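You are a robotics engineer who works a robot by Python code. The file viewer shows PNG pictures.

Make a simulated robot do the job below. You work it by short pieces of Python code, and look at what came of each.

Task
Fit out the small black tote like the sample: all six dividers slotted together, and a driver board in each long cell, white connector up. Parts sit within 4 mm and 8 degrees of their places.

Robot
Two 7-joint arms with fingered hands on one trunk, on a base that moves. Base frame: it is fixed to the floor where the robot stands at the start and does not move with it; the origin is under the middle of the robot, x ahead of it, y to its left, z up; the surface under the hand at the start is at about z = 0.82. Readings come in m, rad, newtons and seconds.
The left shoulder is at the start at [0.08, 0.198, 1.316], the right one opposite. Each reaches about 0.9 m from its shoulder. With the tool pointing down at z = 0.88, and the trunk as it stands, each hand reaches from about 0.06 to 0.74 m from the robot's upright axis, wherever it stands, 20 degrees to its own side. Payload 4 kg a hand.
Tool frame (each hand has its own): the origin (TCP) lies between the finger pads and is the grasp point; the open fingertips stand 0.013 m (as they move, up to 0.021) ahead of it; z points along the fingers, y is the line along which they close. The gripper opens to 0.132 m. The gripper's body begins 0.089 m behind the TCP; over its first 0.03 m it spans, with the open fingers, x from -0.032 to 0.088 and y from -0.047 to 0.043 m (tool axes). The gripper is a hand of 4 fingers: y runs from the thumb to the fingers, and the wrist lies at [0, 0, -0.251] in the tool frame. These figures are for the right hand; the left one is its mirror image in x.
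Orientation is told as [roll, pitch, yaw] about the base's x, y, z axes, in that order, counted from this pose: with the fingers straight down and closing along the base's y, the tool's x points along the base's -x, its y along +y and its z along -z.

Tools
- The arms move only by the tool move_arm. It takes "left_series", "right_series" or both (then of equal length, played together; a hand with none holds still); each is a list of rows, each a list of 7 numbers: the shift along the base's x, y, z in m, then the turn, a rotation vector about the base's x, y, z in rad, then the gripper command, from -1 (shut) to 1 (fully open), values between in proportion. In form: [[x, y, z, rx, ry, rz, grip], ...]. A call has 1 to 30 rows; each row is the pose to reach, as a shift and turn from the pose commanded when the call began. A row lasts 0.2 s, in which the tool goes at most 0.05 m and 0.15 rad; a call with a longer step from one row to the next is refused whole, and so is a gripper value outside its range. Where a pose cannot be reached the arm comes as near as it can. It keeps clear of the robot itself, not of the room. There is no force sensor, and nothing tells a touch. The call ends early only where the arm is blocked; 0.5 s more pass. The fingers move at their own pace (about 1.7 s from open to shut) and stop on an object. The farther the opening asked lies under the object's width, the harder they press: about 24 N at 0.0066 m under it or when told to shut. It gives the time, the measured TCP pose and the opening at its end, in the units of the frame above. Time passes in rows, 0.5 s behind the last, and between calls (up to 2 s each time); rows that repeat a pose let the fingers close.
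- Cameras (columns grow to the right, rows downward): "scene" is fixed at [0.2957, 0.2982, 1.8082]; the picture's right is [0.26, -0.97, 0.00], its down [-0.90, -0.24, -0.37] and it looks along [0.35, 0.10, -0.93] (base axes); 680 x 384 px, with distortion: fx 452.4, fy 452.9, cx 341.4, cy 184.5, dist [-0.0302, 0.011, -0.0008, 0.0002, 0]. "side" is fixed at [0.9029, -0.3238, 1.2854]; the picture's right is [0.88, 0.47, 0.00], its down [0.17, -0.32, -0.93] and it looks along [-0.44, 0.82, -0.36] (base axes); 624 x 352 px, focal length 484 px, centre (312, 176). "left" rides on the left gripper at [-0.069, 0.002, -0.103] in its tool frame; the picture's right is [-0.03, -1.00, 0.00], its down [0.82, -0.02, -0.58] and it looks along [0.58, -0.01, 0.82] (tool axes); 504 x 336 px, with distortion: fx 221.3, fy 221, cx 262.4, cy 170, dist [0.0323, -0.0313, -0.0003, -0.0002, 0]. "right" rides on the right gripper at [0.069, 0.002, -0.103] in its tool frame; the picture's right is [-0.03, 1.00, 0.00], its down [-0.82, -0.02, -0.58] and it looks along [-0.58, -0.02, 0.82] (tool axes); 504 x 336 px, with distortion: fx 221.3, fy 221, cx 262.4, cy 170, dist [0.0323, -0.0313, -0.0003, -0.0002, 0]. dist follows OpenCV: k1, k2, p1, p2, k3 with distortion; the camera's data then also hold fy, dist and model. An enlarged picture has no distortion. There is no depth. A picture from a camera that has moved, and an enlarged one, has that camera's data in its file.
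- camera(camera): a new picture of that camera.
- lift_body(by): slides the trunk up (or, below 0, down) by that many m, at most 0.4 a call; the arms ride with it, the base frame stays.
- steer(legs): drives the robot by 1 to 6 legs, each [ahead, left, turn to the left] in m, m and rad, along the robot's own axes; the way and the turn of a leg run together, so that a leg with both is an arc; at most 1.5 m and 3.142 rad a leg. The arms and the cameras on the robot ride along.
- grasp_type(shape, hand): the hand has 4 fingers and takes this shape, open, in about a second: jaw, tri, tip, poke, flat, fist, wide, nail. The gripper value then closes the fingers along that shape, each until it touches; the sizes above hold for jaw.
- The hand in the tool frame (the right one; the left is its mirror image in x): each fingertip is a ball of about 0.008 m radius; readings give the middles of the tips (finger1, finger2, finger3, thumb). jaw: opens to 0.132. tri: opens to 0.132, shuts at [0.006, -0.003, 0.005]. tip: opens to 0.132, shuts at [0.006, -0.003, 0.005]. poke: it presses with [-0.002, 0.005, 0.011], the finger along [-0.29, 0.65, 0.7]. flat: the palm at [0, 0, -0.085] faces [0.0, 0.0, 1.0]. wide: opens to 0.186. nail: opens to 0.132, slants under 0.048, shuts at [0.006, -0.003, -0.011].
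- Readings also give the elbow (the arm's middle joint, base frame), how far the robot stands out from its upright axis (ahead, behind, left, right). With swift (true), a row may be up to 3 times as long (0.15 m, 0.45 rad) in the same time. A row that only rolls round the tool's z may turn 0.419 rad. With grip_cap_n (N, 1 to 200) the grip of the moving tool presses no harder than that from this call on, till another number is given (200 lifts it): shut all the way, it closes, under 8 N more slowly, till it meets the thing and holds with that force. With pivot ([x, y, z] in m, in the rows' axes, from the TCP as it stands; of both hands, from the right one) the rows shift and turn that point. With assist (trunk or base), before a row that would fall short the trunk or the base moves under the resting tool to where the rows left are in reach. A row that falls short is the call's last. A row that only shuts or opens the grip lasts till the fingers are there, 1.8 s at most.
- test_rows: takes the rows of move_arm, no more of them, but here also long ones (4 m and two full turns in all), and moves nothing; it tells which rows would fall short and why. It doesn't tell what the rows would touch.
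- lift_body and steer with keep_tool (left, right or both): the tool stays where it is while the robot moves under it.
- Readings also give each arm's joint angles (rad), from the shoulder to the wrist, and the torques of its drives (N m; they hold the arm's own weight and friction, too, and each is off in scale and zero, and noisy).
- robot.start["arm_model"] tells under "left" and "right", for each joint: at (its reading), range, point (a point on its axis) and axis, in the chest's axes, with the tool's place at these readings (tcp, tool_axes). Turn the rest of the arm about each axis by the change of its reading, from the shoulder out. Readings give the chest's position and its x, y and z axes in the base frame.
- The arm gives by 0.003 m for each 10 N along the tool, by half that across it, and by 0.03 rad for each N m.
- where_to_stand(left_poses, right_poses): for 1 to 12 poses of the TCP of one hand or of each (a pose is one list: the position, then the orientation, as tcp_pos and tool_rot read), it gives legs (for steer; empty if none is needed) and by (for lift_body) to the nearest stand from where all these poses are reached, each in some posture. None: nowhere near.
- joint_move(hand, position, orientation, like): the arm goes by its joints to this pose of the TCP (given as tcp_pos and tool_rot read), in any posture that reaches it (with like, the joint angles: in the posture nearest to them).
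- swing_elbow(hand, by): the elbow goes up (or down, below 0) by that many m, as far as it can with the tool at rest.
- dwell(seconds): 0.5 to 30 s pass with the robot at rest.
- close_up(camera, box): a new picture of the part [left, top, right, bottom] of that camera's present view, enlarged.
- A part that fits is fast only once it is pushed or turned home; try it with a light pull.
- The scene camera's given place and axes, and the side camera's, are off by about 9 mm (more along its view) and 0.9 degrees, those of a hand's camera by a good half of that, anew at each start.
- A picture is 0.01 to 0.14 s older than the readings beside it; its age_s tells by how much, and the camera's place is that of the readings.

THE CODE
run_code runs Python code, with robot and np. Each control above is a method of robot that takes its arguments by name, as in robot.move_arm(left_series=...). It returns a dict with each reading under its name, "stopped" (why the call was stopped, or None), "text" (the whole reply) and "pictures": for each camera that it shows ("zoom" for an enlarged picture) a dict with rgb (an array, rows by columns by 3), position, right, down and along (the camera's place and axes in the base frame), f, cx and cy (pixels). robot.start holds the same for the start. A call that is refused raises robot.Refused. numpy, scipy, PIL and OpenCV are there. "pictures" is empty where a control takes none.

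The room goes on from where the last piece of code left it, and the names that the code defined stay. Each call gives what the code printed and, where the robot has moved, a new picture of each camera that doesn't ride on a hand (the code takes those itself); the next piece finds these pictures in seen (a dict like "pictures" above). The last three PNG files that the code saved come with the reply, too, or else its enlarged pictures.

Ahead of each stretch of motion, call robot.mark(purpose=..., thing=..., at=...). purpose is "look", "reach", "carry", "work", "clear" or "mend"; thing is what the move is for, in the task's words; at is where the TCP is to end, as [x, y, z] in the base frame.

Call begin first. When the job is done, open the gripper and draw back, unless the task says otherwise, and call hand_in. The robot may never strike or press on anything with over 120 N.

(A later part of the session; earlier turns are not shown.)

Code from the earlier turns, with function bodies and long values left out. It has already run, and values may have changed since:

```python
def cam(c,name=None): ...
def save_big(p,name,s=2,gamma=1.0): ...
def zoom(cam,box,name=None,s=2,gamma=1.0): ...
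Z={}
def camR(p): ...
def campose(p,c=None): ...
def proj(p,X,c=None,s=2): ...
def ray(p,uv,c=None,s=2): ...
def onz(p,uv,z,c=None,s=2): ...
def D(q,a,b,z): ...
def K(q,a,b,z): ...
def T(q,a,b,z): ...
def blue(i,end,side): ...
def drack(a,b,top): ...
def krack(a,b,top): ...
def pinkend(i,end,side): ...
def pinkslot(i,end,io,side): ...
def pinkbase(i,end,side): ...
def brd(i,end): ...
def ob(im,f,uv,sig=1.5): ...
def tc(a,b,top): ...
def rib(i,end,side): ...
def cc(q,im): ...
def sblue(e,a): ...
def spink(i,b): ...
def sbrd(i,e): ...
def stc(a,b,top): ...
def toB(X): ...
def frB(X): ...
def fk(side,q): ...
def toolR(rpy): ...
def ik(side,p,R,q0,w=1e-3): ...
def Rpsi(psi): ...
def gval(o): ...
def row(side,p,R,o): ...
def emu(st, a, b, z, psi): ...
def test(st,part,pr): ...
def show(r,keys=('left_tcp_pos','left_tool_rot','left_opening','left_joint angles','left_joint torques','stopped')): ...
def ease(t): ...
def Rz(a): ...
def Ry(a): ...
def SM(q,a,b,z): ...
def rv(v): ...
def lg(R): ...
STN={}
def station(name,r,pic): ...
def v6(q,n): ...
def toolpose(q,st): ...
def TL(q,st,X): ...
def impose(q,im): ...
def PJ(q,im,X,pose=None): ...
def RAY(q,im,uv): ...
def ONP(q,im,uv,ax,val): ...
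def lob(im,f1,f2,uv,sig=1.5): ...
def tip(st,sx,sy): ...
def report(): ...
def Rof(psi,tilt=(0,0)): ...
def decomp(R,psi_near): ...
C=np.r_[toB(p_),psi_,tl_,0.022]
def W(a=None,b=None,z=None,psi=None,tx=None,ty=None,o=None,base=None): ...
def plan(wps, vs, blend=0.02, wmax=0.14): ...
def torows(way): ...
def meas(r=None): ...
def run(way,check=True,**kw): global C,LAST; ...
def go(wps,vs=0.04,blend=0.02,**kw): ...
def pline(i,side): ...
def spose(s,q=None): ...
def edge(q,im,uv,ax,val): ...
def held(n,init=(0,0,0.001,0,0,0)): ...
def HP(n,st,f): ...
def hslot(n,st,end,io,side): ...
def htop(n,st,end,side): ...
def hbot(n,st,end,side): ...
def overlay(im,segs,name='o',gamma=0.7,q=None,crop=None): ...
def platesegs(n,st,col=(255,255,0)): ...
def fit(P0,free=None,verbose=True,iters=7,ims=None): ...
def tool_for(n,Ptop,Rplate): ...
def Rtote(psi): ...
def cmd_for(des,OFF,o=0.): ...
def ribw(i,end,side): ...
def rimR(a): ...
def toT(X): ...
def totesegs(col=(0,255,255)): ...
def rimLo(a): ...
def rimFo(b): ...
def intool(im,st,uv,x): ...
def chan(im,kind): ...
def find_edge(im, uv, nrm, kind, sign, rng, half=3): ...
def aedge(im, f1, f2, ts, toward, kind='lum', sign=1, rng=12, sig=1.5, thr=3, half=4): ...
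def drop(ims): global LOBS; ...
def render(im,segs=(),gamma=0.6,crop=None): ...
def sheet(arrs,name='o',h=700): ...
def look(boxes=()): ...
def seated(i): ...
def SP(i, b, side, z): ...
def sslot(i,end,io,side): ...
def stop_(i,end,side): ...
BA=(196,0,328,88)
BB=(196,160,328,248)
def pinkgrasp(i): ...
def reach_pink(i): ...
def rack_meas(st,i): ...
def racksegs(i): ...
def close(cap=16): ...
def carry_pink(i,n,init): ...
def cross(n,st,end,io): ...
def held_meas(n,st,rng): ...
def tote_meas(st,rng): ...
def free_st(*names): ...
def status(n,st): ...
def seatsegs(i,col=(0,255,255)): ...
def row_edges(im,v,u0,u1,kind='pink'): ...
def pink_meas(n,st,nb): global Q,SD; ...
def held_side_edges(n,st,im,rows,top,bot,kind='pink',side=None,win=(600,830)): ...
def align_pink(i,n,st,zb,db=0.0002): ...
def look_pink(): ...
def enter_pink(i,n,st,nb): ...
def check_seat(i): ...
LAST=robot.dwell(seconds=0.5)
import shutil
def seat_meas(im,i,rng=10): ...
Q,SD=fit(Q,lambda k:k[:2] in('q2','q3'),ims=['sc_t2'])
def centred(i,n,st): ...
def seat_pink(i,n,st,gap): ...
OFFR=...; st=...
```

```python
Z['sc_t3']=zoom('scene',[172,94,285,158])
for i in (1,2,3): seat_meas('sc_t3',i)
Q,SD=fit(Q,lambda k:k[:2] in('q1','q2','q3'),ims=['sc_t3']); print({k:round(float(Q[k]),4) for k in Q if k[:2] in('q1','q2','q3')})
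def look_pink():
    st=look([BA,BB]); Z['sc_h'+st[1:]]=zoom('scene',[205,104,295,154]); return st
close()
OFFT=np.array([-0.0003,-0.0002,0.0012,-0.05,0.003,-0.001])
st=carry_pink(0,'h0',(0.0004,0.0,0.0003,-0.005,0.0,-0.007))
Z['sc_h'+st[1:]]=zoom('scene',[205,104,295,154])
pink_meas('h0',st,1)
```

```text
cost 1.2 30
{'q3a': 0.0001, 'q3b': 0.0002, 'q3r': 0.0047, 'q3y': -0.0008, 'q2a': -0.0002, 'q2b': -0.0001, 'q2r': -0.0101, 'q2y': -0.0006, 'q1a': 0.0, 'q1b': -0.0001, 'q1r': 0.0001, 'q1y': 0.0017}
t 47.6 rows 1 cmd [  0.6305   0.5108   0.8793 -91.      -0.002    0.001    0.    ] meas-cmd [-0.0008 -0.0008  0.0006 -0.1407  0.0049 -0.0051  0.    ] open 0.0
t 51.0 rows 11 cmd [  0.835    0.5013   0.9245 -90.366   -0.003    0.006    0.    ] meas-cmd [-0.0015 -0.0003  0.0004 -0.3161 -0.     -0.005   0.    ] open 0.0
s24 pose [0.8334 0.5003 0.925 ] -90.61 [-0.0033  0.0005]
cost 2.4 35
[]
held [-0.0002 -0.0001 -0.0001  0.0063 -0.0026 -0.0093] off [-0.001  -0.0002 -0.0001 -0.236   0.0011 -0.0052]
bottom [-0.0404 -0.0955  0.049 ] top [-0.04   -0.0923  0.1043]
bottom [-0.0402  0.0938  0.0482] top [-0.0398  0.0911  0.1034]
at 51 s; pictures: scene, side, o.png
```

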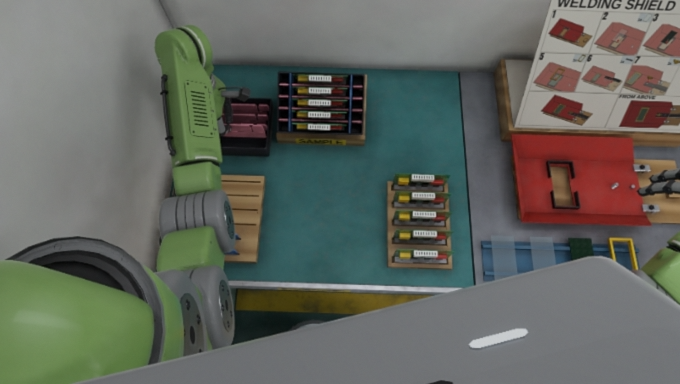

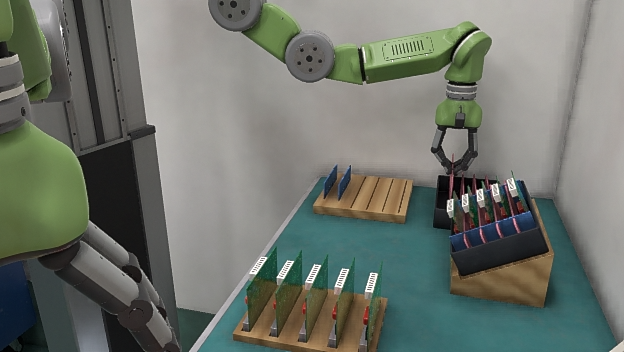

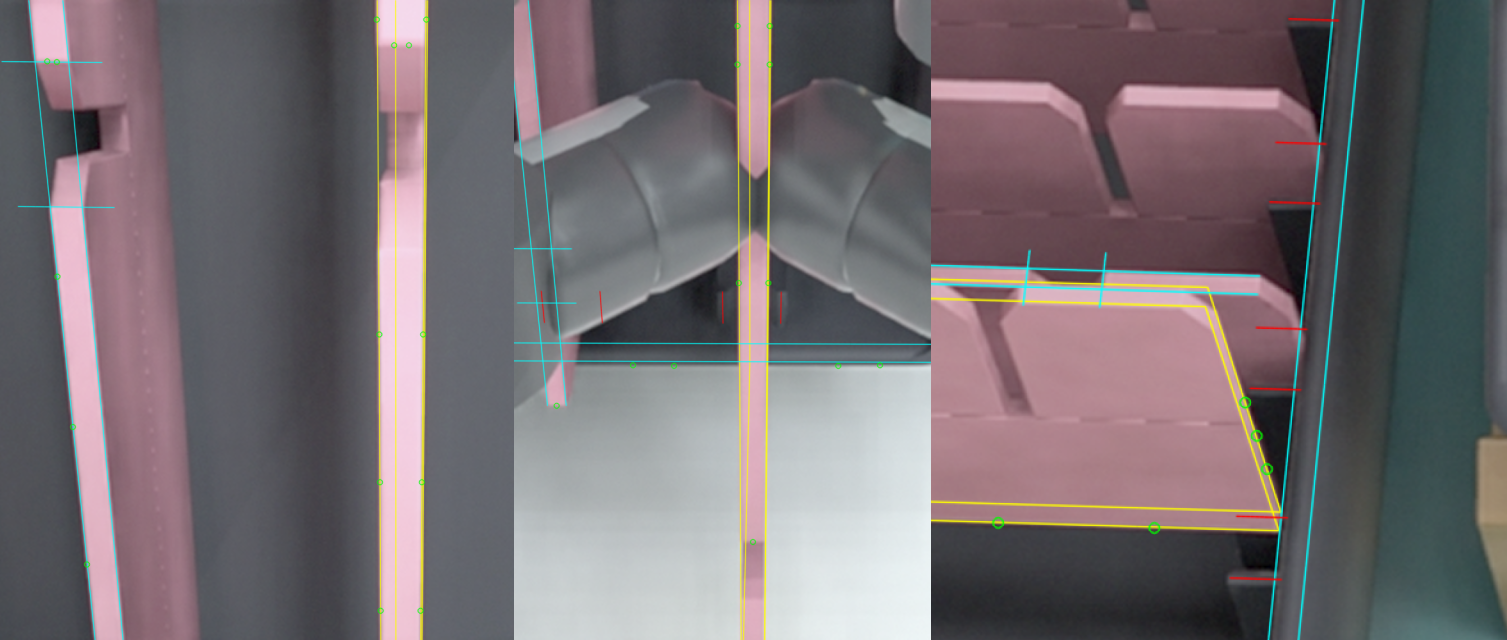

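```python
go([align_pink(0,'h0',st,0.047,0.0001)],0.01)
st=look_pink(); pink_meas('h0',st,1)
if centred(0,'h0',st): st=enter_pink(0,'h0',st,1)
```

```text
t 51.7 rows 1 cmd [  0.8357   0.5019   0.9229 -90.312    0.0015  -0.0011   0.    ] meas-cmd [-0.0008 -0.0009  0.     -0.0837  0.0025  0.0001  0.    ] open 0.0
s25 pose [0.8347 0.501  0.9225] -90.4 [ 0.0037 -0.0023]
cost 2.2 35
[]
held [-0.0001 -0.0001 -0.0005  0.0024 -0.0093 -0.0092] off [-0.0007 -0.0005 -0.     -0.0525  0.0049 -0.001 ]
bottom [-0.0386 -0.095   0.0477] top [-0.0386 -0.0919  0.103 ]
bottom [-0.0392  0.0943  0.0472] top [-0.0392  0.0915  0.1024]
t 53.1 rows 6 cmd [  0.8355   0.5023   0.9084 -90.312    0.0015  -0.0011   0.    ] meas-cmd [ 0.0006 -0.0017  0.0013 -0.0836  0.0005  0.0001  0.    ] open 0.0
s26 pose [0.8353 0.5013 0.9091] -90.4 [ 0.0027 -0.0015]
cost 2.5 36
[]
held [-0.0002 -0.0001 -0.0002  0.009  -0.0047 -0.008 ] off [-0.0002 -0.0005  0.0004 -0.0652  0.0023 -0.0001]
bottom [-0.0389 -0.0945  0.0332] top [-0.0384 -0.0914  0.0884]
bottom [-0.0392  0.0949  0.033 ] top [-0.0387  0.0919  0.0883]
[-0.56, 14.14, 11.29, 5.52, 0.08, -0.09, 0.04]
at 53 s; pictures: scene, side, o.png
```

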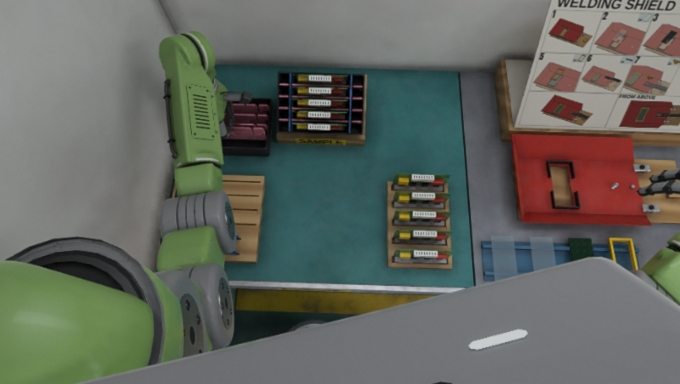

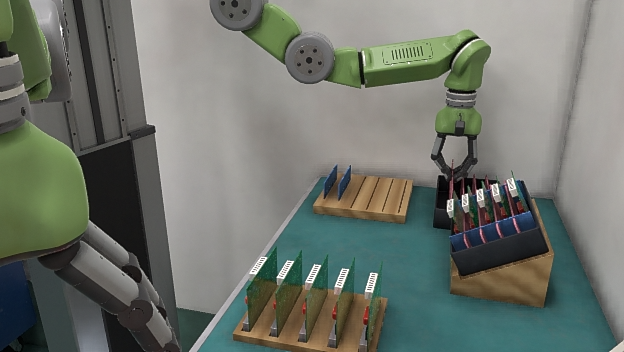

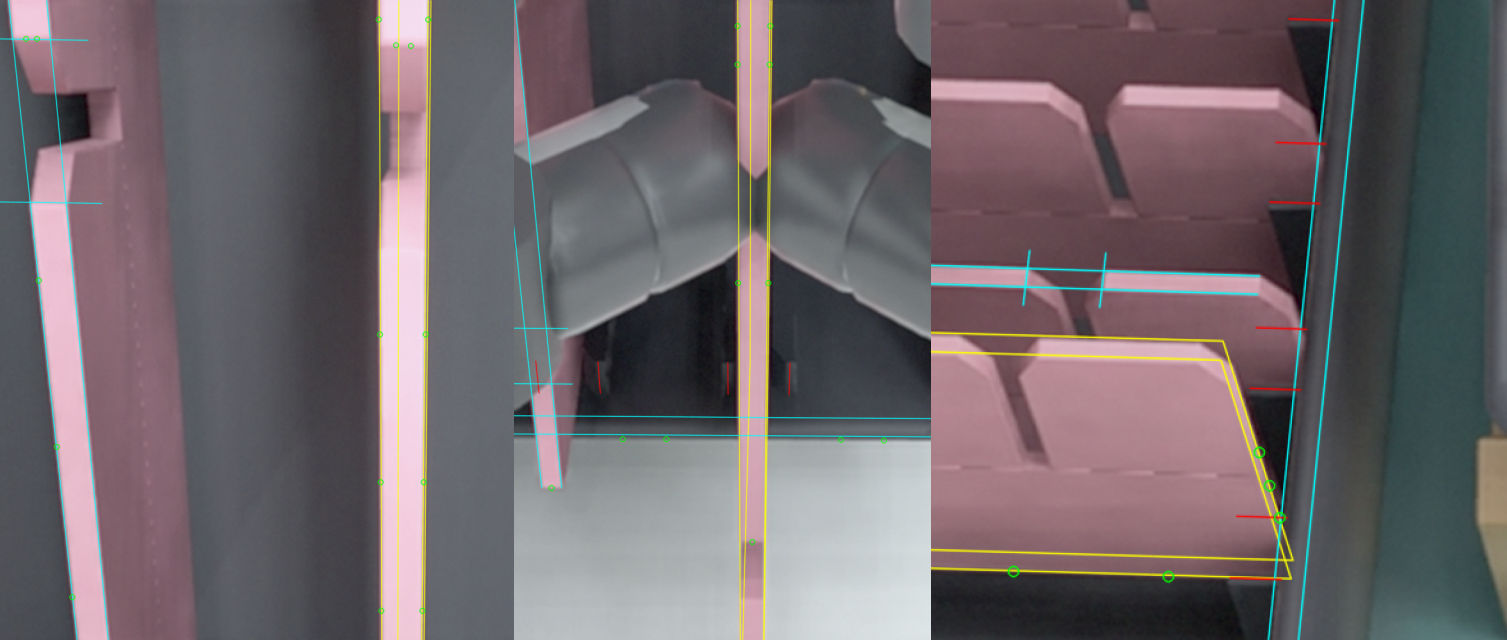

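```python
st=seat_pink(0,'h0',st,0.004)
Z['sc_w']=zoom('scene',[130,20,270,180]); 
pw=TL(Q,st,[0,0,-0.251]); print('wrist',toB(pw).round(4),PJ(Q,'sc_w',pw).round(0))
segs=[]
for zz in (0,-0.05,0.04):
  for rad,col in ((0.05,(255,255,0)),):
    for k in range(24):
        a0,a1=k*np.pi/12,(k+1)*np.pi/12
        segs.append((pw+[rad*np.cos(a0),rad*np.sin(a0),zz],pw+[rad*np.cos(a1),rad*np.sin(a1),zz],col if zz==0 else (255,0,0)))
sheet([render('sc_w',segs,0.8,(330,0,1030,770))],'o',600)
A_=[];b_=[]
for im,uv in [('sc_full',(320,0)),('sc_full',(352,65)),('sc_full',(380,118)),('sd_sample',(935,0)),('sd_sample',(905,130))]:
    t,d=RAY(Q,im,uv); t=toB(t); d=toB(d); nn=np.array([-d[1],d[0]])/np.hypot(d[0],d[1]); A_.append(nn); b_.append(nn@t[:2])
print('corner',np.linalg.lstsq(np.array(A_),np.array(b_),rcond=None)[0], 'table edge',ONP(Q,'l_10b',(200,766),2,Q['zt']))
def tst(wps):
    rows=[]
    for a,b,z,psi in wps: rows.append([float(x) for x in np.r_[frB(np.array([a,b,z])-C[:3]),0,0,np.radians(psi-C[3]),-0.85]])
    print([l[:220] for l in robot.test_rows(left_series=rows)['text'].split('\n') if 'fingertips' not in l])
base=[(0.835,0.5,0.912,-90),(0.596,0.497,0.912,-90),(0.596,0.497,0.879,-90),(0.596,0.497,0.905,-90),(0.63,0.497,0.93,-95),(0.76,0.53,0.945,-150),(0.861,0.5695,0.945,-180),(0.861,0.5695,0.888,-180),(0.861,0.5695,0.915,-180)]
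tst(base+[(0.75,0.53,0.915,-130),(0.62,0.5,0.91,-95),(0.562,0.497,0.905,-90),(0.562,0.497,0.879,-90),(0.562,0.497,0.905,-90),(0.62,0.49,0.92,-95),(0.76,0.45,0.945,-150),(0.861,0.4335,0.945,-180),(0.861,0.4335,0.888,-180)])
tst(base+[(0.75,0.53,0.915,-220),(0.62,0.52,0.91,-265),(0.562,0.523,0.905,-270),(0.562,0.523,0.879,-270),(0.562,0.523,0.905,-270),(0.62,0.51,0.92,-265),(0.76,0.45,0.945,-210),(0.861,0.4335,0.945,-180),(0.861,0.4335,0.888,-180)])
```

```text
t 54.7 rows 5 cmd [  0.8352   0.5023   0.8823 -90.312    0.0015  -0.0011   0.    ] meas-cmd [ 0.0001  0.0001  0.0005 -0.0836  0.0005  0.0001  0.    ] open 0.0
t 56.0 rows 1 cmd [  0.8352   0.5023   0.8823 -90.312    0.0015  -0.0011   0.009 ] meas-cmd [ 0.0001  0.0002  0.0006 -0.0836  0.0005  0.0001 -0.0009] open 0.0081
s27 pose [0.8354 0.5021 0.8826] -90.38 [ 0.0035 -0.0016]
wrist [0.835  0.5013 1.1336] [[641. 228.]]
corner [1.0728446  0.63497568] table edge [0.96578657 0.6264319  0.82060815]
['every row is in reach']
['every row is in reach']
at 56 s; pictures: scene, side, p.png, o.png
```

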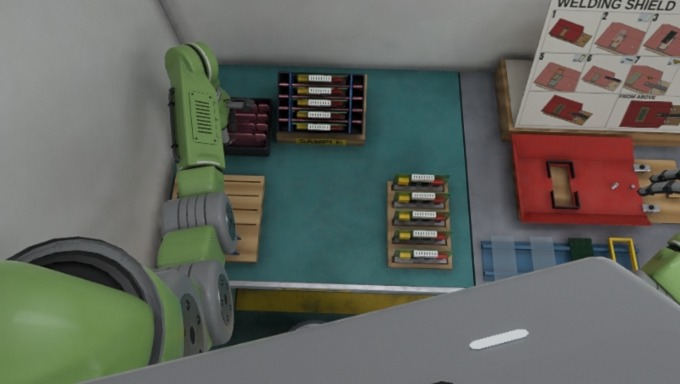

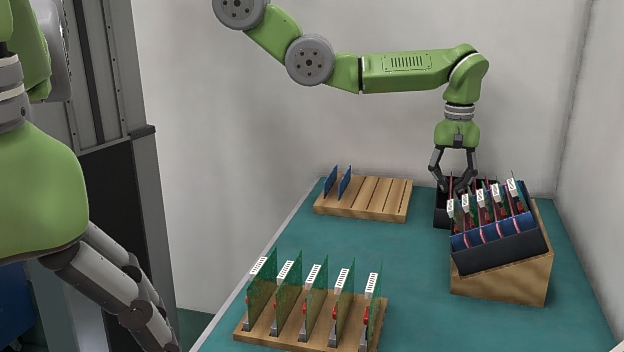

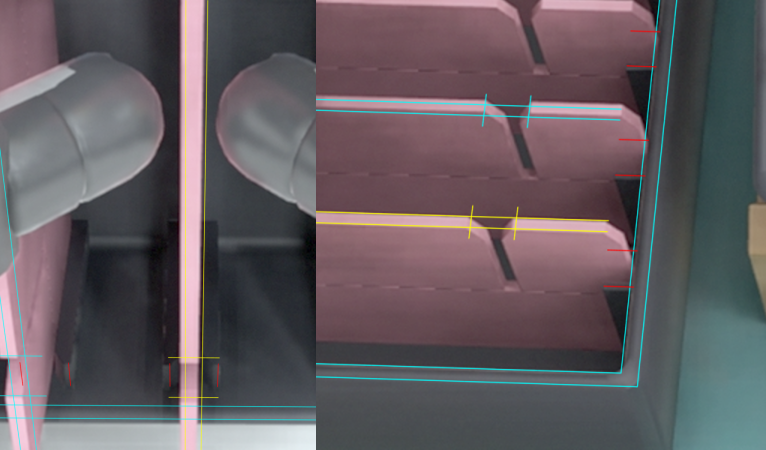

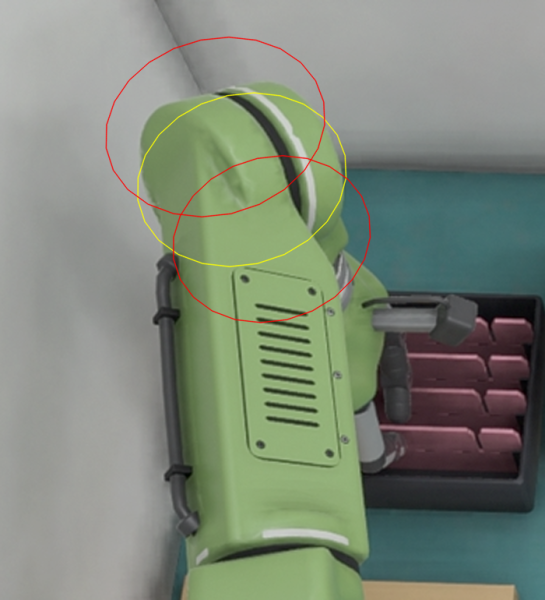

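```python
def bluegrasp(i,psi,dx=0.013):
    g=toB(D(Q,Q['b%d'%i],0,Q['bZ'])); s=1 if psi==-90 else -1
    return np.r_[np.array([g[0],g[1]-s*dx,g[2]+0.0011,psi-0.4,0,0])-OFFR,0.011]
OFFR=np.array([-0.001,-0.0008,0.0013,-0.1,0.003,-0.003])
w=bluegrasp(1,-90)
robot.mark(purpose='reach',thing='blue divider',at=[float(x) for x in frB(w[:3])])
go([W(z=0.912,o=0.011),W(z=0.912,base=w),w],[0.018,0.045,0.012],blend=0.012)
st=look([BA,BB]); k=st[1:]
def bracksegs(i): 
    c=[blue(i,e,s)(Q) for e,s in ((1,1),(1,-1),(-1,-1),(-1,1))]; return [(c[j],c[(j+1)%4],(255,255,0)) for j in range(4)]
sheet([render('l_%sa'%k,bracksegs(1),0.8,(450,0,1000,996)),render('l_%sb'%k,bracksegs(1),0.8,(350,0,1100,996))],'o',450)
Z['sc_t4']=zoom('scene',[172,94,285,158])
for i in (0,1,2,3): seat_meas('sc_t4',i)
Q,SD=fit(Q,lambda k:k[:2] in('q0','q1','q2','q3'),ims=['sc_t4']); print({k:round(float(Q[k]),4) for k in Q if k[:2] in('q0','q1','q2','q3')})
sheet([render('sc_t4',totesegs()+sum([seatsegs(i,(255,255,0)) for i in range(4)],[]),0.6,(100,0,1260,700))],'p',700)
```

```text
t 59.1 rows 10 cmd [  0.5968   0.4978   0.879  -90.3     -0.003    0.003    0.011 ] meas-cmd [ 0.0005 -0.0013 -0.0005 -0.2104 -0.001  -0.001   0.0002] open 0.0112
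s28 pose [0.5973 0.4963 0.8785] -90.45 [-0.0047  0.001 ]
cost 2.1 40
{'q3a': 0.0001, 'q3b': 0.0002, 'q3r': 0.0047, 'q3y': -0.0009, 'q2a': -0.0002, 'q2b': -0.0001, 'q2r': -0.0098, 'q2y': -0.0004, 'q1a': -0.0002, 'q1b': -0.0001, 'q1r': -0.0088, 'q1y': -0.0005, 'q0a': 0.0, 'q0b': 0.0003, 'q0r': 0.0006, 'q0y': 0.0023}
at 59 s; pictures: scene, side, o.png, p.png
```

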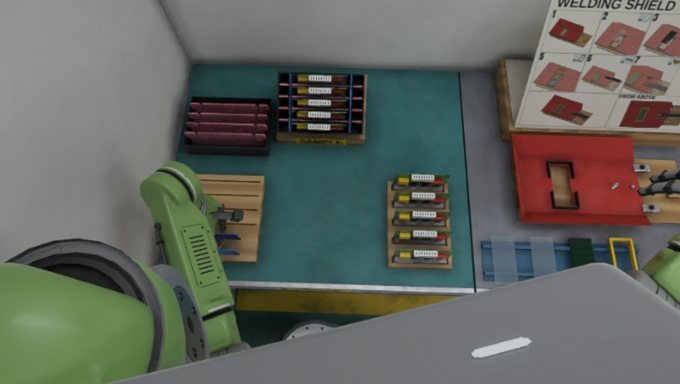

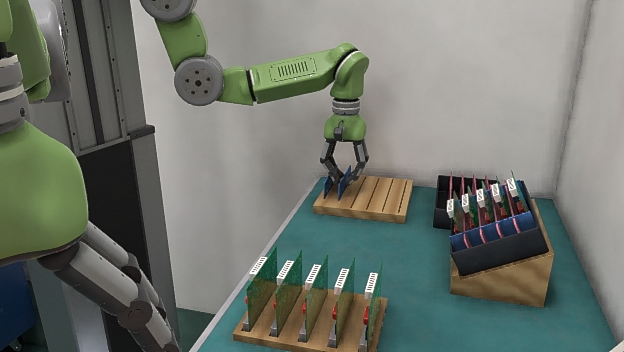

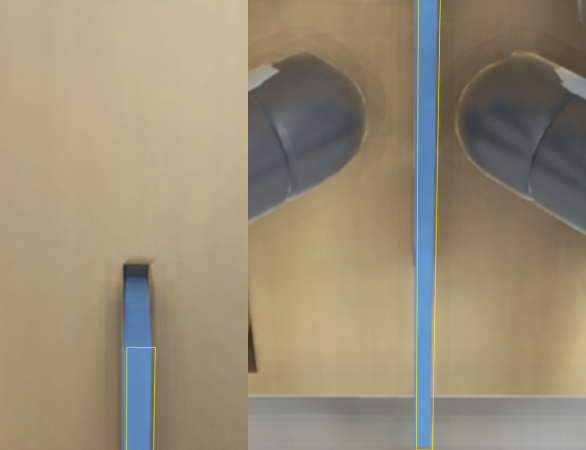

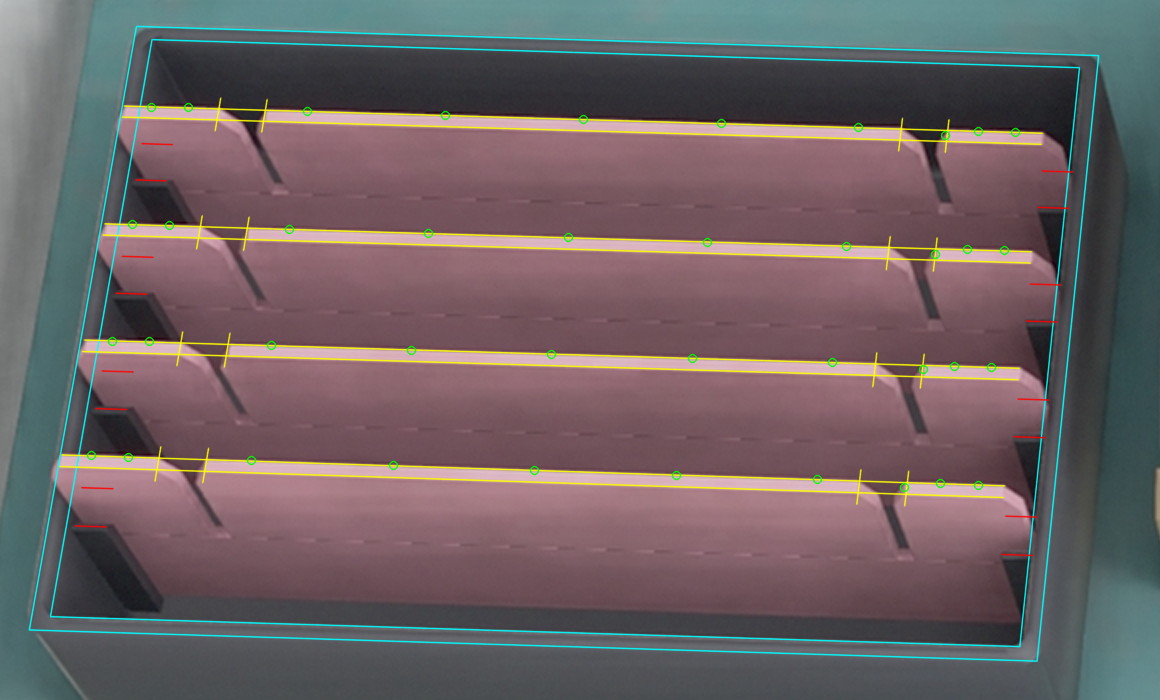

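```python
print('thumb out',intool('sd_h3','s3',(353,60),-0.018),'f1 out',intool('sd_h3','s3',(925,116),-0.028),intool('sd_h3','s3',(940,30),0.018))
print('sample rim',[toB(SM(Q,a,0.099,0.045)).round(3) for a in (-0.068,-0.02,0.02)],'pink ends',[toB(SM(Q,a,0.0947,0.058)).round(3) for a in (-0.039,-0.013,0.013)])
close()
n='g1'; held(n,(0.0137,-0.0003,-0.001,0.,0.,-0.007))
def blue_des(n,e,zb,da=0.,db=0.): return tool_for(n,T(Q,da,e*Q['pS']+db,zb+Q['pH']),Rtote(-180))
C_=C.copy(); C[3]=-180; des=blue_des(n,-1,0.0583+0.006); C=C_
w=cmd_for(des,np.array([-0.0003,-0.0003,0.001,-0.1,0.002,-0.001])); print(w)
robot.mark(purpose='carry',thing='blue divider',at=[float(x) for x in frB(des[:3])])
go([W(z=0.905),W(a=C[0]+0.025,z=0.935,psi=-95),W(z=0.951,a=w[0]-0.07,b=w[1]+0.015,psi=-168,base=w),W(z=0.951,a=w[0]-0.004,base=w),w],[0.009,0.025,0.04,0.035,0.012],blend=[0.004,0.02,0.03,0.008])
st=look([(196,20,328,108),BB]); k=st[1:]
Z['sc_h'+k]=zoom('scene',[205,95,295,150]); Z['sd_h'+k]=zoom('side',[415,150,521,210])
sheet([render('l_%sa'%k,[],0.7,(300,0,1200,996)),render('l_%sb'%k,[],0.7,(300,0,1200,996))],'o',996)
sheet([render('sc_h'+k,[],0.7)],'p',770); sheet([render('sd_h'+k,[],0.7)],'q',704)
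```

```text
thumb out [-18.  -53.9 -40.6] f1 out [-28.   51.9 -42.4] [ 18.   52.1 -43.9]
sample rim [array([0.836, 0.379, 0.891]), array([0.878, 0.379, 0.913]), array([0.914, 0.379, 0.932])] pink ends [array([0.855, 0.374, 0.916]), array([0.878, 0.374, 0.928]), array([0.901, 0.374, 0.94 ])]
t 60.0 rows 1 cmd [  0.5968   0.4978   0.879  -90.3     -0.003    0.003    0.    ] meas-cmd [ 0.0002 -0.0013 -0.0001 -0.2101 -0.001  -0.003   0.    ] open 0.0
[   0.86042782    0.43348509    0.93816301 -180.31597562   -0.002         0.001         0.        ]
t 63.9 rows 17 cmd [   0.8604    0.4335    0.9382 -180.316    -0.002     0.001     0.    ] meas-cmd [ 0.0003 -0.0007  0.0006 -0.2056 -0.003   0.001   0.    ] open 0.0
s29 pose [0.8614 0.4325 0.9386] -180.51 [-0.0046  0.0014]
at 64 s; pictures: scene, side, o.png, p.png, q.png
```

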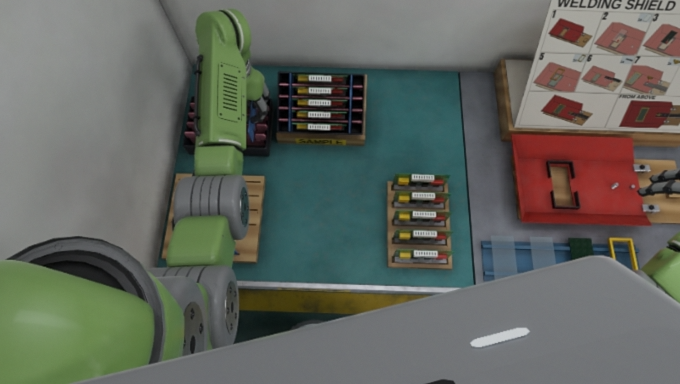

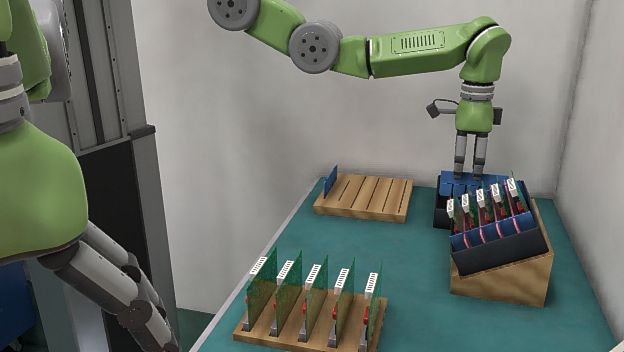

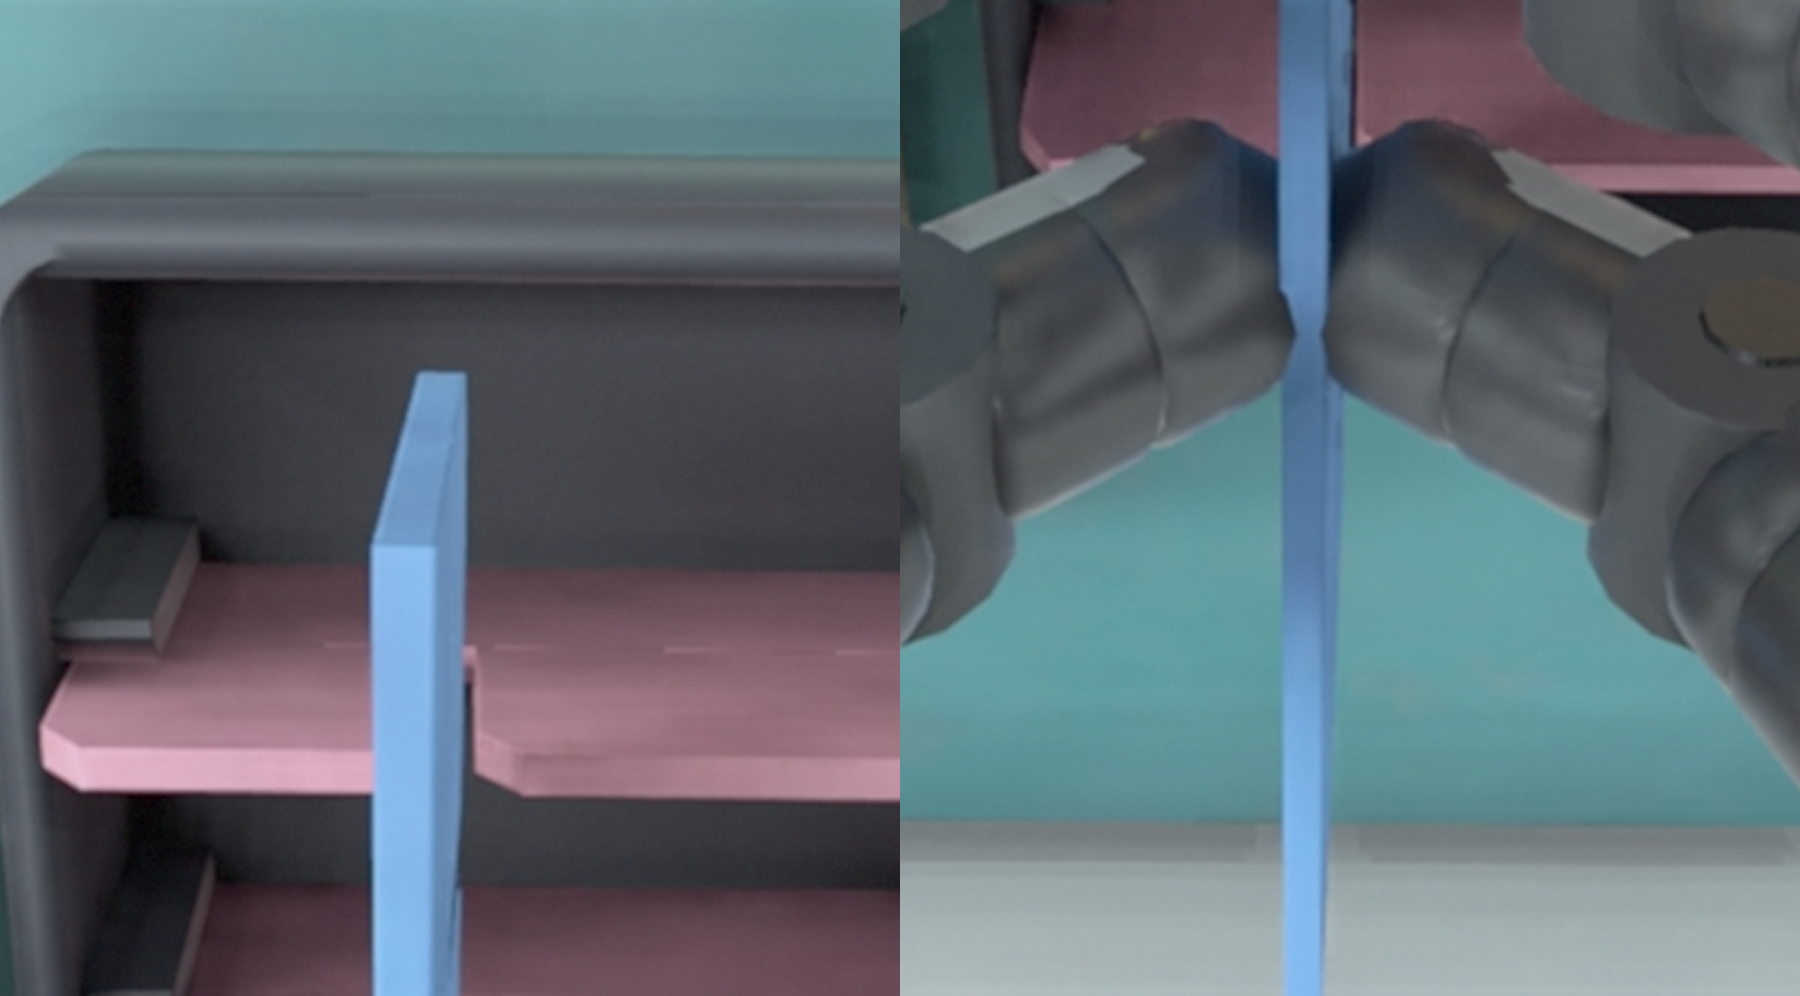

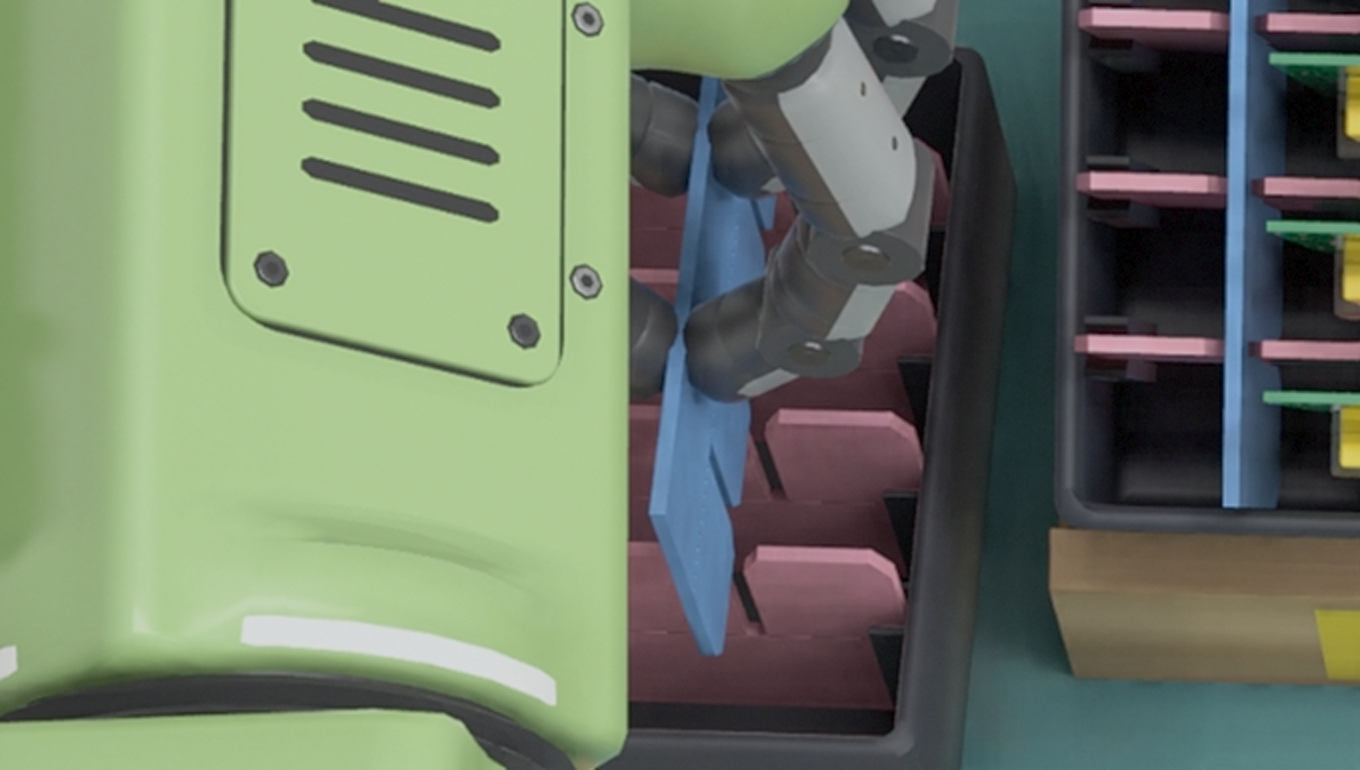

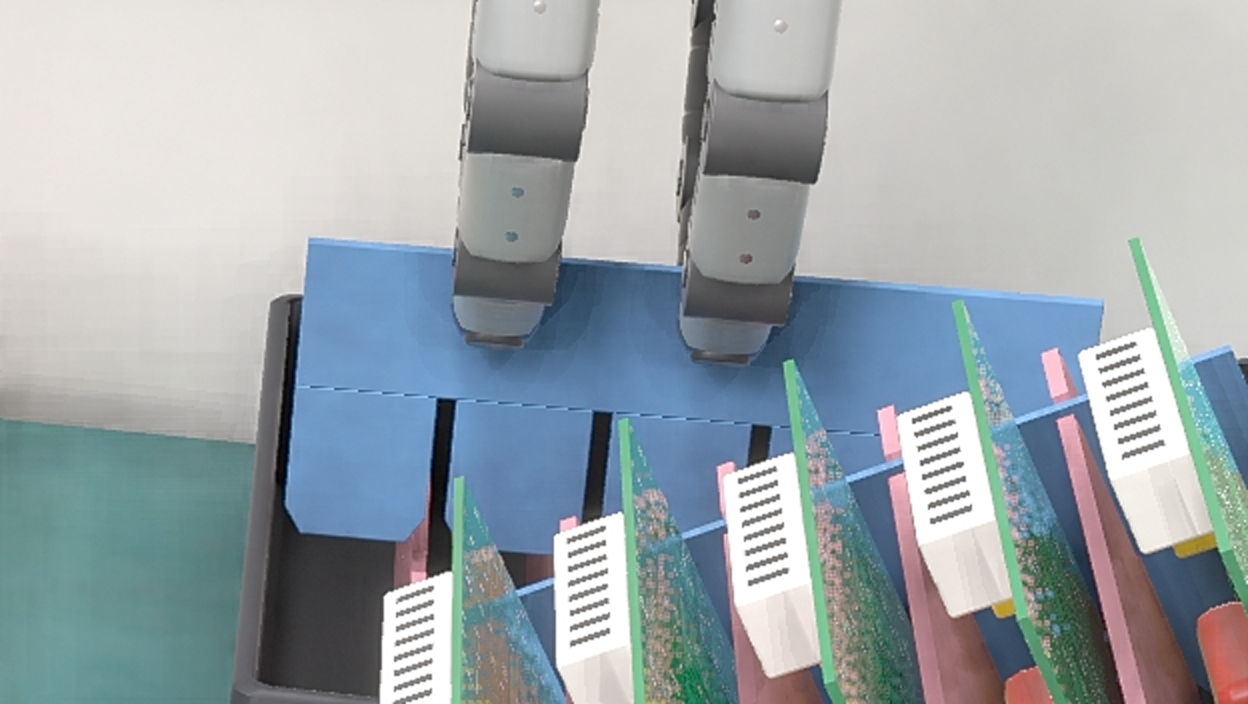

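```python
Q['bch']=0.003; Q['bcz']=0.005; Q['bsz']=0.0275
def GP(n,st,x,side,z): return HP(n,st,lambda q:(x(q) if callable(x) else x,side*q['pT']/2,z(q) if callable(z) else z))
def gtop(n,st,e,s): return GP(n,st,lambda q:e*q['bL']/2,s,0)
def gbot(n,st,e,s): return GP(n,st,lambda q:e*(q['bL']/2-q['bch']),s,lambda q:q['pH'])
def gch(n,st,e,s): return GP(n,st,lambda q:e*q['bL']/2,s,lambda q:q['pH']-q['bcz'])
def gslot(n,st,i,s): return GP(n,st,lambda q:(i-1.5)*q['rp'],s,lambda q:q['bsz'])
a,b,sc,sd='l_29a','l_29b','sc_h29','sd_h29'
ob(a,gtop(n,st,-1,1),(671,545),2);ob(a,gtop(n,st,-1,-1),(736,546),2);ob(a,gch(n,st,-1,1),(719,373),2);ob(a,gch(n,st,-1,-1),(766,374),2)
for im,s,uv in [(a,1,(674,980)),(a,-1,(734,980)),(b,1,(680,30)),(b,-1,(727,30)),(b,1,(684,950)),(b,-1,(721,950))]: lob(im,gtop(n,st,-1,s),gtop(n,st,1,s),uv,2)
ob(a,sslot(0,-1,-1,-1),(818,757),3);ob(a,sslot(0,-1,-1,1),(823,795),3);ob(a,stop_(0,-1,-1),(380,747),3);ob(a,stop_(0,-1,1),(382,791),3)
lob(a,stop_(0,-1,1),stop_(0,1,1),(1180,799),2); lob(b,stop_(3,-1,1),stop_(3,1,1),(1150,194),2); lob(b,stop_(3,-1,-1),stop_(3,1,-1),(1100,164),2)
ob(sd,gtop(n,st,-1,-1),(310,238));ob(sd,gtop(n,st,1,-1),(1103,299))
for i,uv in enumerate([(446,399),(603,412),(760,425)]): ob(sd,gslot(n,st,i,1),uv)
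ob(sd,gbot(n,st,-1,1),(299,533));ob(sd,gch(n,st,-1,1),(286,507),2.5)
ob(sc,gtop(n,st,-1,-1),(650,514));ob(sc,gtop(n,st,-1,1),(665,515));ob(sc,gch(n,st,-1,0),(713,655),2)
ob(sc,sslot(0,-1,1,1),(758,546));ob(sc,sslot(1,-1,1,1),(780,409));ob(sc,stop_(0,-1,1),(873,549));ob(sc,stop_(1,-1,1),(893,412))
print(PJ(Q,b,stop_(3,-1,1)(Q)),PJ(Q,b,stop_(2,-1,1)(Q)))
Q,SD=fit(Q,lambda k:free_st(n,st)(k) or k in('bch','bcz','bsz') or k[:2] in ('q0','q1'),ims=[a,b,sc,sd])
def bstatus(n,st):
    print('held',v6(Q,n+'_').round(4),'off',(spose(st)-STN[st]['C'][:6]).round(4))
    for e in (-1,1): print('bottom',toT(gbot(n,st,e,0)(Q)).round(4),'top',toT(gtop(n,st,e,0)(Q)).round(4))
bstatus(n,st); print({k:round(float(Q[k]),4) for k in Q if k[:2] in('q0','q1','q2','q3') or k in('bch','bcz','bsz')})
```

```text
[[458.88563725 175.67685943]] [[ 434.11685188 -106.87829655]]
cost 12.7 53
held [ 0.0138  0.0009 -0.0005  0.0271  0.0156 -0.0053] off [ 0.0006 -0.0005 -0.0001 -0.1858 -0.0041  0.003 ]
bottom [-0.0601 -0.0681  0.062 ] top [-0.0635 -0.0693  0.1172]
bottom [ 0.0635 -0.0685  0.0635] top [ 0.0656 -0.0697  0.1187]
{'q3a': 0.0001, 'q3b': 0.0002, 'q3r': 0.0047, 'q3y': -0.0009, 'q2a': -0.0002, 'q2b': -0.0001, 'q2r': -0.0098, 'q2y': -0.0004, 'q1a': -0.0001, 'q1b': -0.0005, 'q1r': -0.0036, 'q1y': 0.0004, 'q0a': 0.0001, 'q0b': 0.0004, 'q0r': 0.0034, 'q0y': 0.0004, 'bch': 0.0027, 'bcz': 0.005, 'bsz': 0.0271}
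at 64 s; pictures: none, as the robot has not moved
```

```python
def balign(n,st,e,zb,db=0.0001):
    OFF=spose(st)-STN[st]['C'][:6]; return cmd_for(blue_des(n,e,zb,0.,db),OFF)
w1=balign(n,st,-1,0.0600); w2=W(z=w1[2]-0.021,base=w1)
run(list(plan([w1],0.01))+[W(z=w1[2]-d,base=w1) for d in (0.002,0.006,0.011,0.017,0.021)])
def look_blue():
    st=look([(196,20,328,108),BB]); k=st[1:]
    Z['sc_h'+k]=zoom('scene',[205,95,295,150]); Z['sd_h'+k]=zoom('side',[415,150,521,210]); return st
def bluesegs(n,st,col=(255,255,0)):
    S_=[]
    for s in (-1,1):
        c=[f(n,st,e,s)(Q) for f,e in ((gtop,-1),(gtop,1),(gch,1),(gbot,1),(gbot,-1),(gch,-1))]; S_+=[(c[i],c[(i+1)%6],col) for i in range(6)]
    return S_
def bshow(n,st):
    k=st[1:]; sg=bluesegs(n,st)+seatsegs(0)+seatsegs(3)
    sheet([render('l_%sa'%k,sg,0.7,(300,100,1100,996)),render('sd_h'+k,sg,0.7,(200,150,1200,704))],'o',600)
st=look_blue(); bshow(n,st); bstatus(n,st); print(LAST['left_joint torques'])
```

```text
t 66.3 rows 6 cmd [   0.8594    0.4349    0.9146 -180.134    -0.023     0.0127    0.    ] meas-cmd [-0.0008 -0.0013  0.0014  0.0215 -0.003  -0.0016  0.    ] open 0.0
s30 pose [0.8589 0.4338 0.9155] -180.04 [-0.0262  0.011 ]
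held [ 0.0138  0.0009 -0.0005  0.0271  0.0156 -0.0053] off [-0.0005 -0.0011  0.0009  0.09   -0.0033 -0.0017]
bottom [-0.0627 -0.0688  0.0397] top [-0.0657 -0.0689  0.095 ]
bottom [ 0.0609 -0.0682  0.0403] top [ 0.0634 -0.0682  0.0956]
[-0.73, 14.1, 11.82, 5.56, -0.05, 0.07, 0.03]
at 66 s; pictures: scene, side, o.png
```

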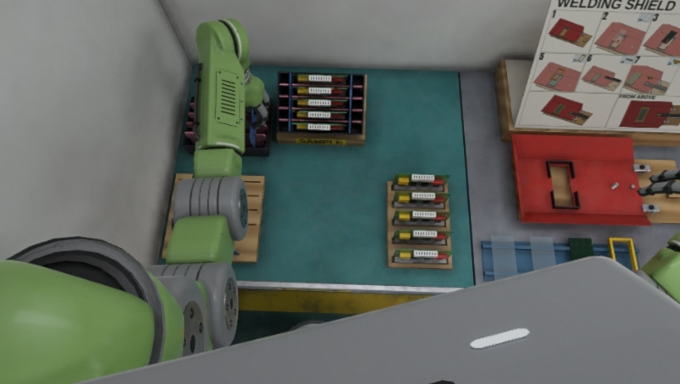

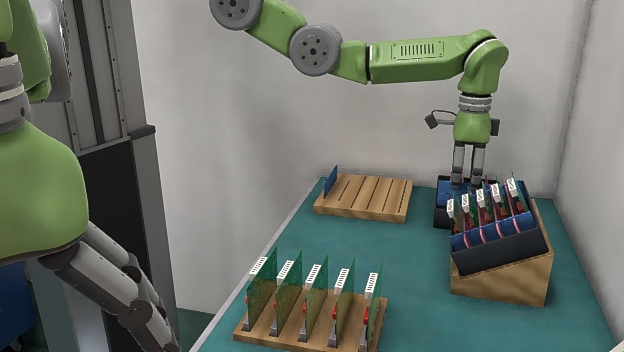

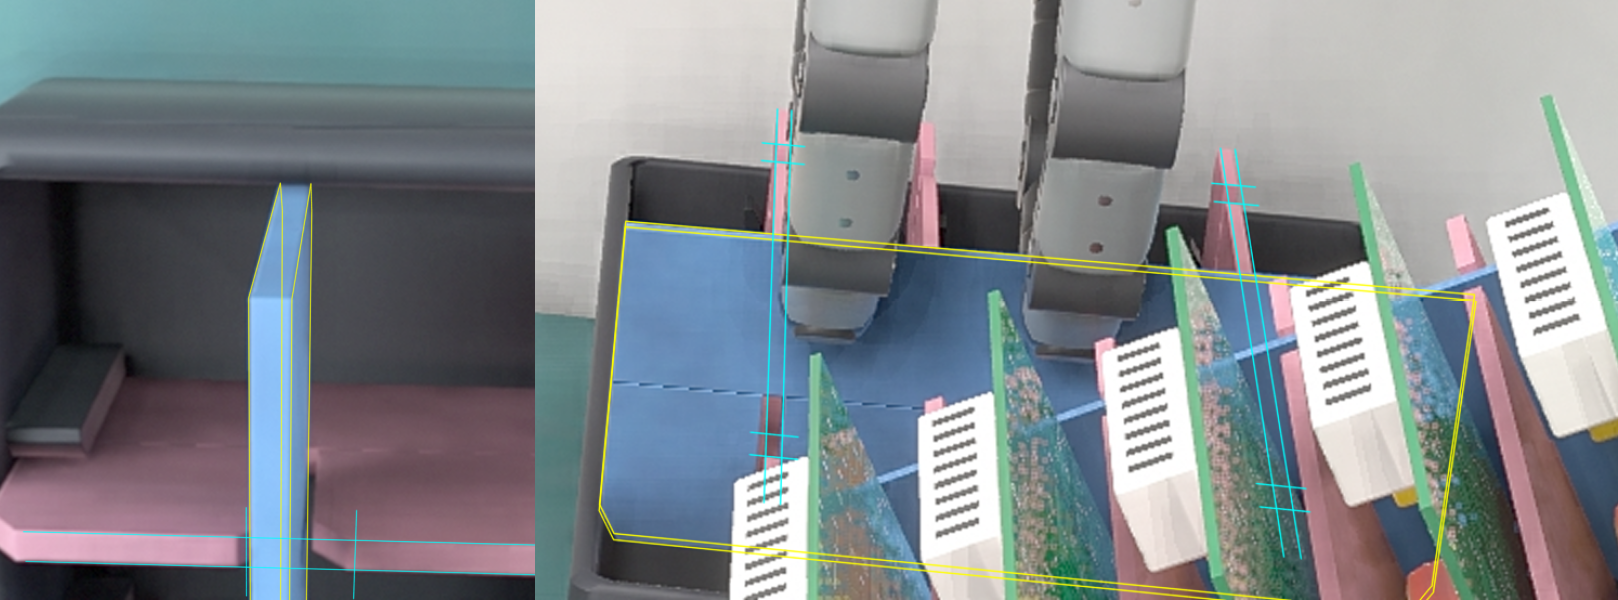

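```python
w1=W(a=C[0]+0.0006,b=C[1]+0.0004,z=C[2]-0.003); w2=W(z=C[2]-0.0255,base=w1)
go([w1,w2],0.006,blend=0.001); print(LAST['left_joint torques'])
st=look_blue(); bshow(n,st); bstatus(n,st); shutil.copy('o.png','p.png')
robot.mark(purpose='clear',thing='blue divider',at=[float(x) for x in frB(C[:3])])
run([W(o=0.009)],check=False)
st=look_blue(); k=st[1:]
def bseat(e,col=(255,255,0)):
    c=[T(Q,x*Q['bL']/2,e*Q['pS']+s*Q['pT']/2,Q['fl']+Q['pH']) for x,s in ((1,1),(1,-1),(-1,-1),(-1,1))]; return [(c[j],c[(j+1)%4],col) for j in range(4)]
sheet([render('l_%sa'%k,bseat(-1)+seatsegs(0),0.7,(300,100,1100,996)),render('sd_h'+k,bseat(-1),0.7,(200,200,1000,704))],'o',500)
```

```text
t 67.9 rows 6 cmd [   0.86      0.4353    0.8891 -180.134    -0.023     0.0127    0.    ] meas-cmd [-0.0007 -0.0007  0.0012  0.023  -0.003   0.0004  0.    ] open 0.0
[-0.65, 14.17, 11.96, 5.85, -0.06, 0.06, 0.0]
s31 pose [0.86   0.4347 0.89  ] -180.07 [-0.0263  0.0116]
held [ 0.0138  0.0009 -0.0005  0.0271  0.0156 -0.0053] off [ 0.0001 -0.0007  0.0009  0.0669 -0.0033 -0.001 ]
bottom [-0.0616 -0.0679  0.0143] top [-0.0645 -0.068   0.0696]
bottom [ 0.0621 -0.0674  0.0148] top [ 0.0646 -0.0674  0.0701]
t 69.2 rows 1 cmd [   0.86      0.4353    0.8891 -180.134    -0.023     0.0127    0.009 ] meas-cmd [-0.0007 -0.0007  0.0014  0.023  -0.003   0.0004  0.0003] open 0.0093
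s32 pose [0.86   0.4347 0.8903] -180.06 [-0.0261  0.0112]
at 69 s; pictures: scene, side, p.png, o.png
```

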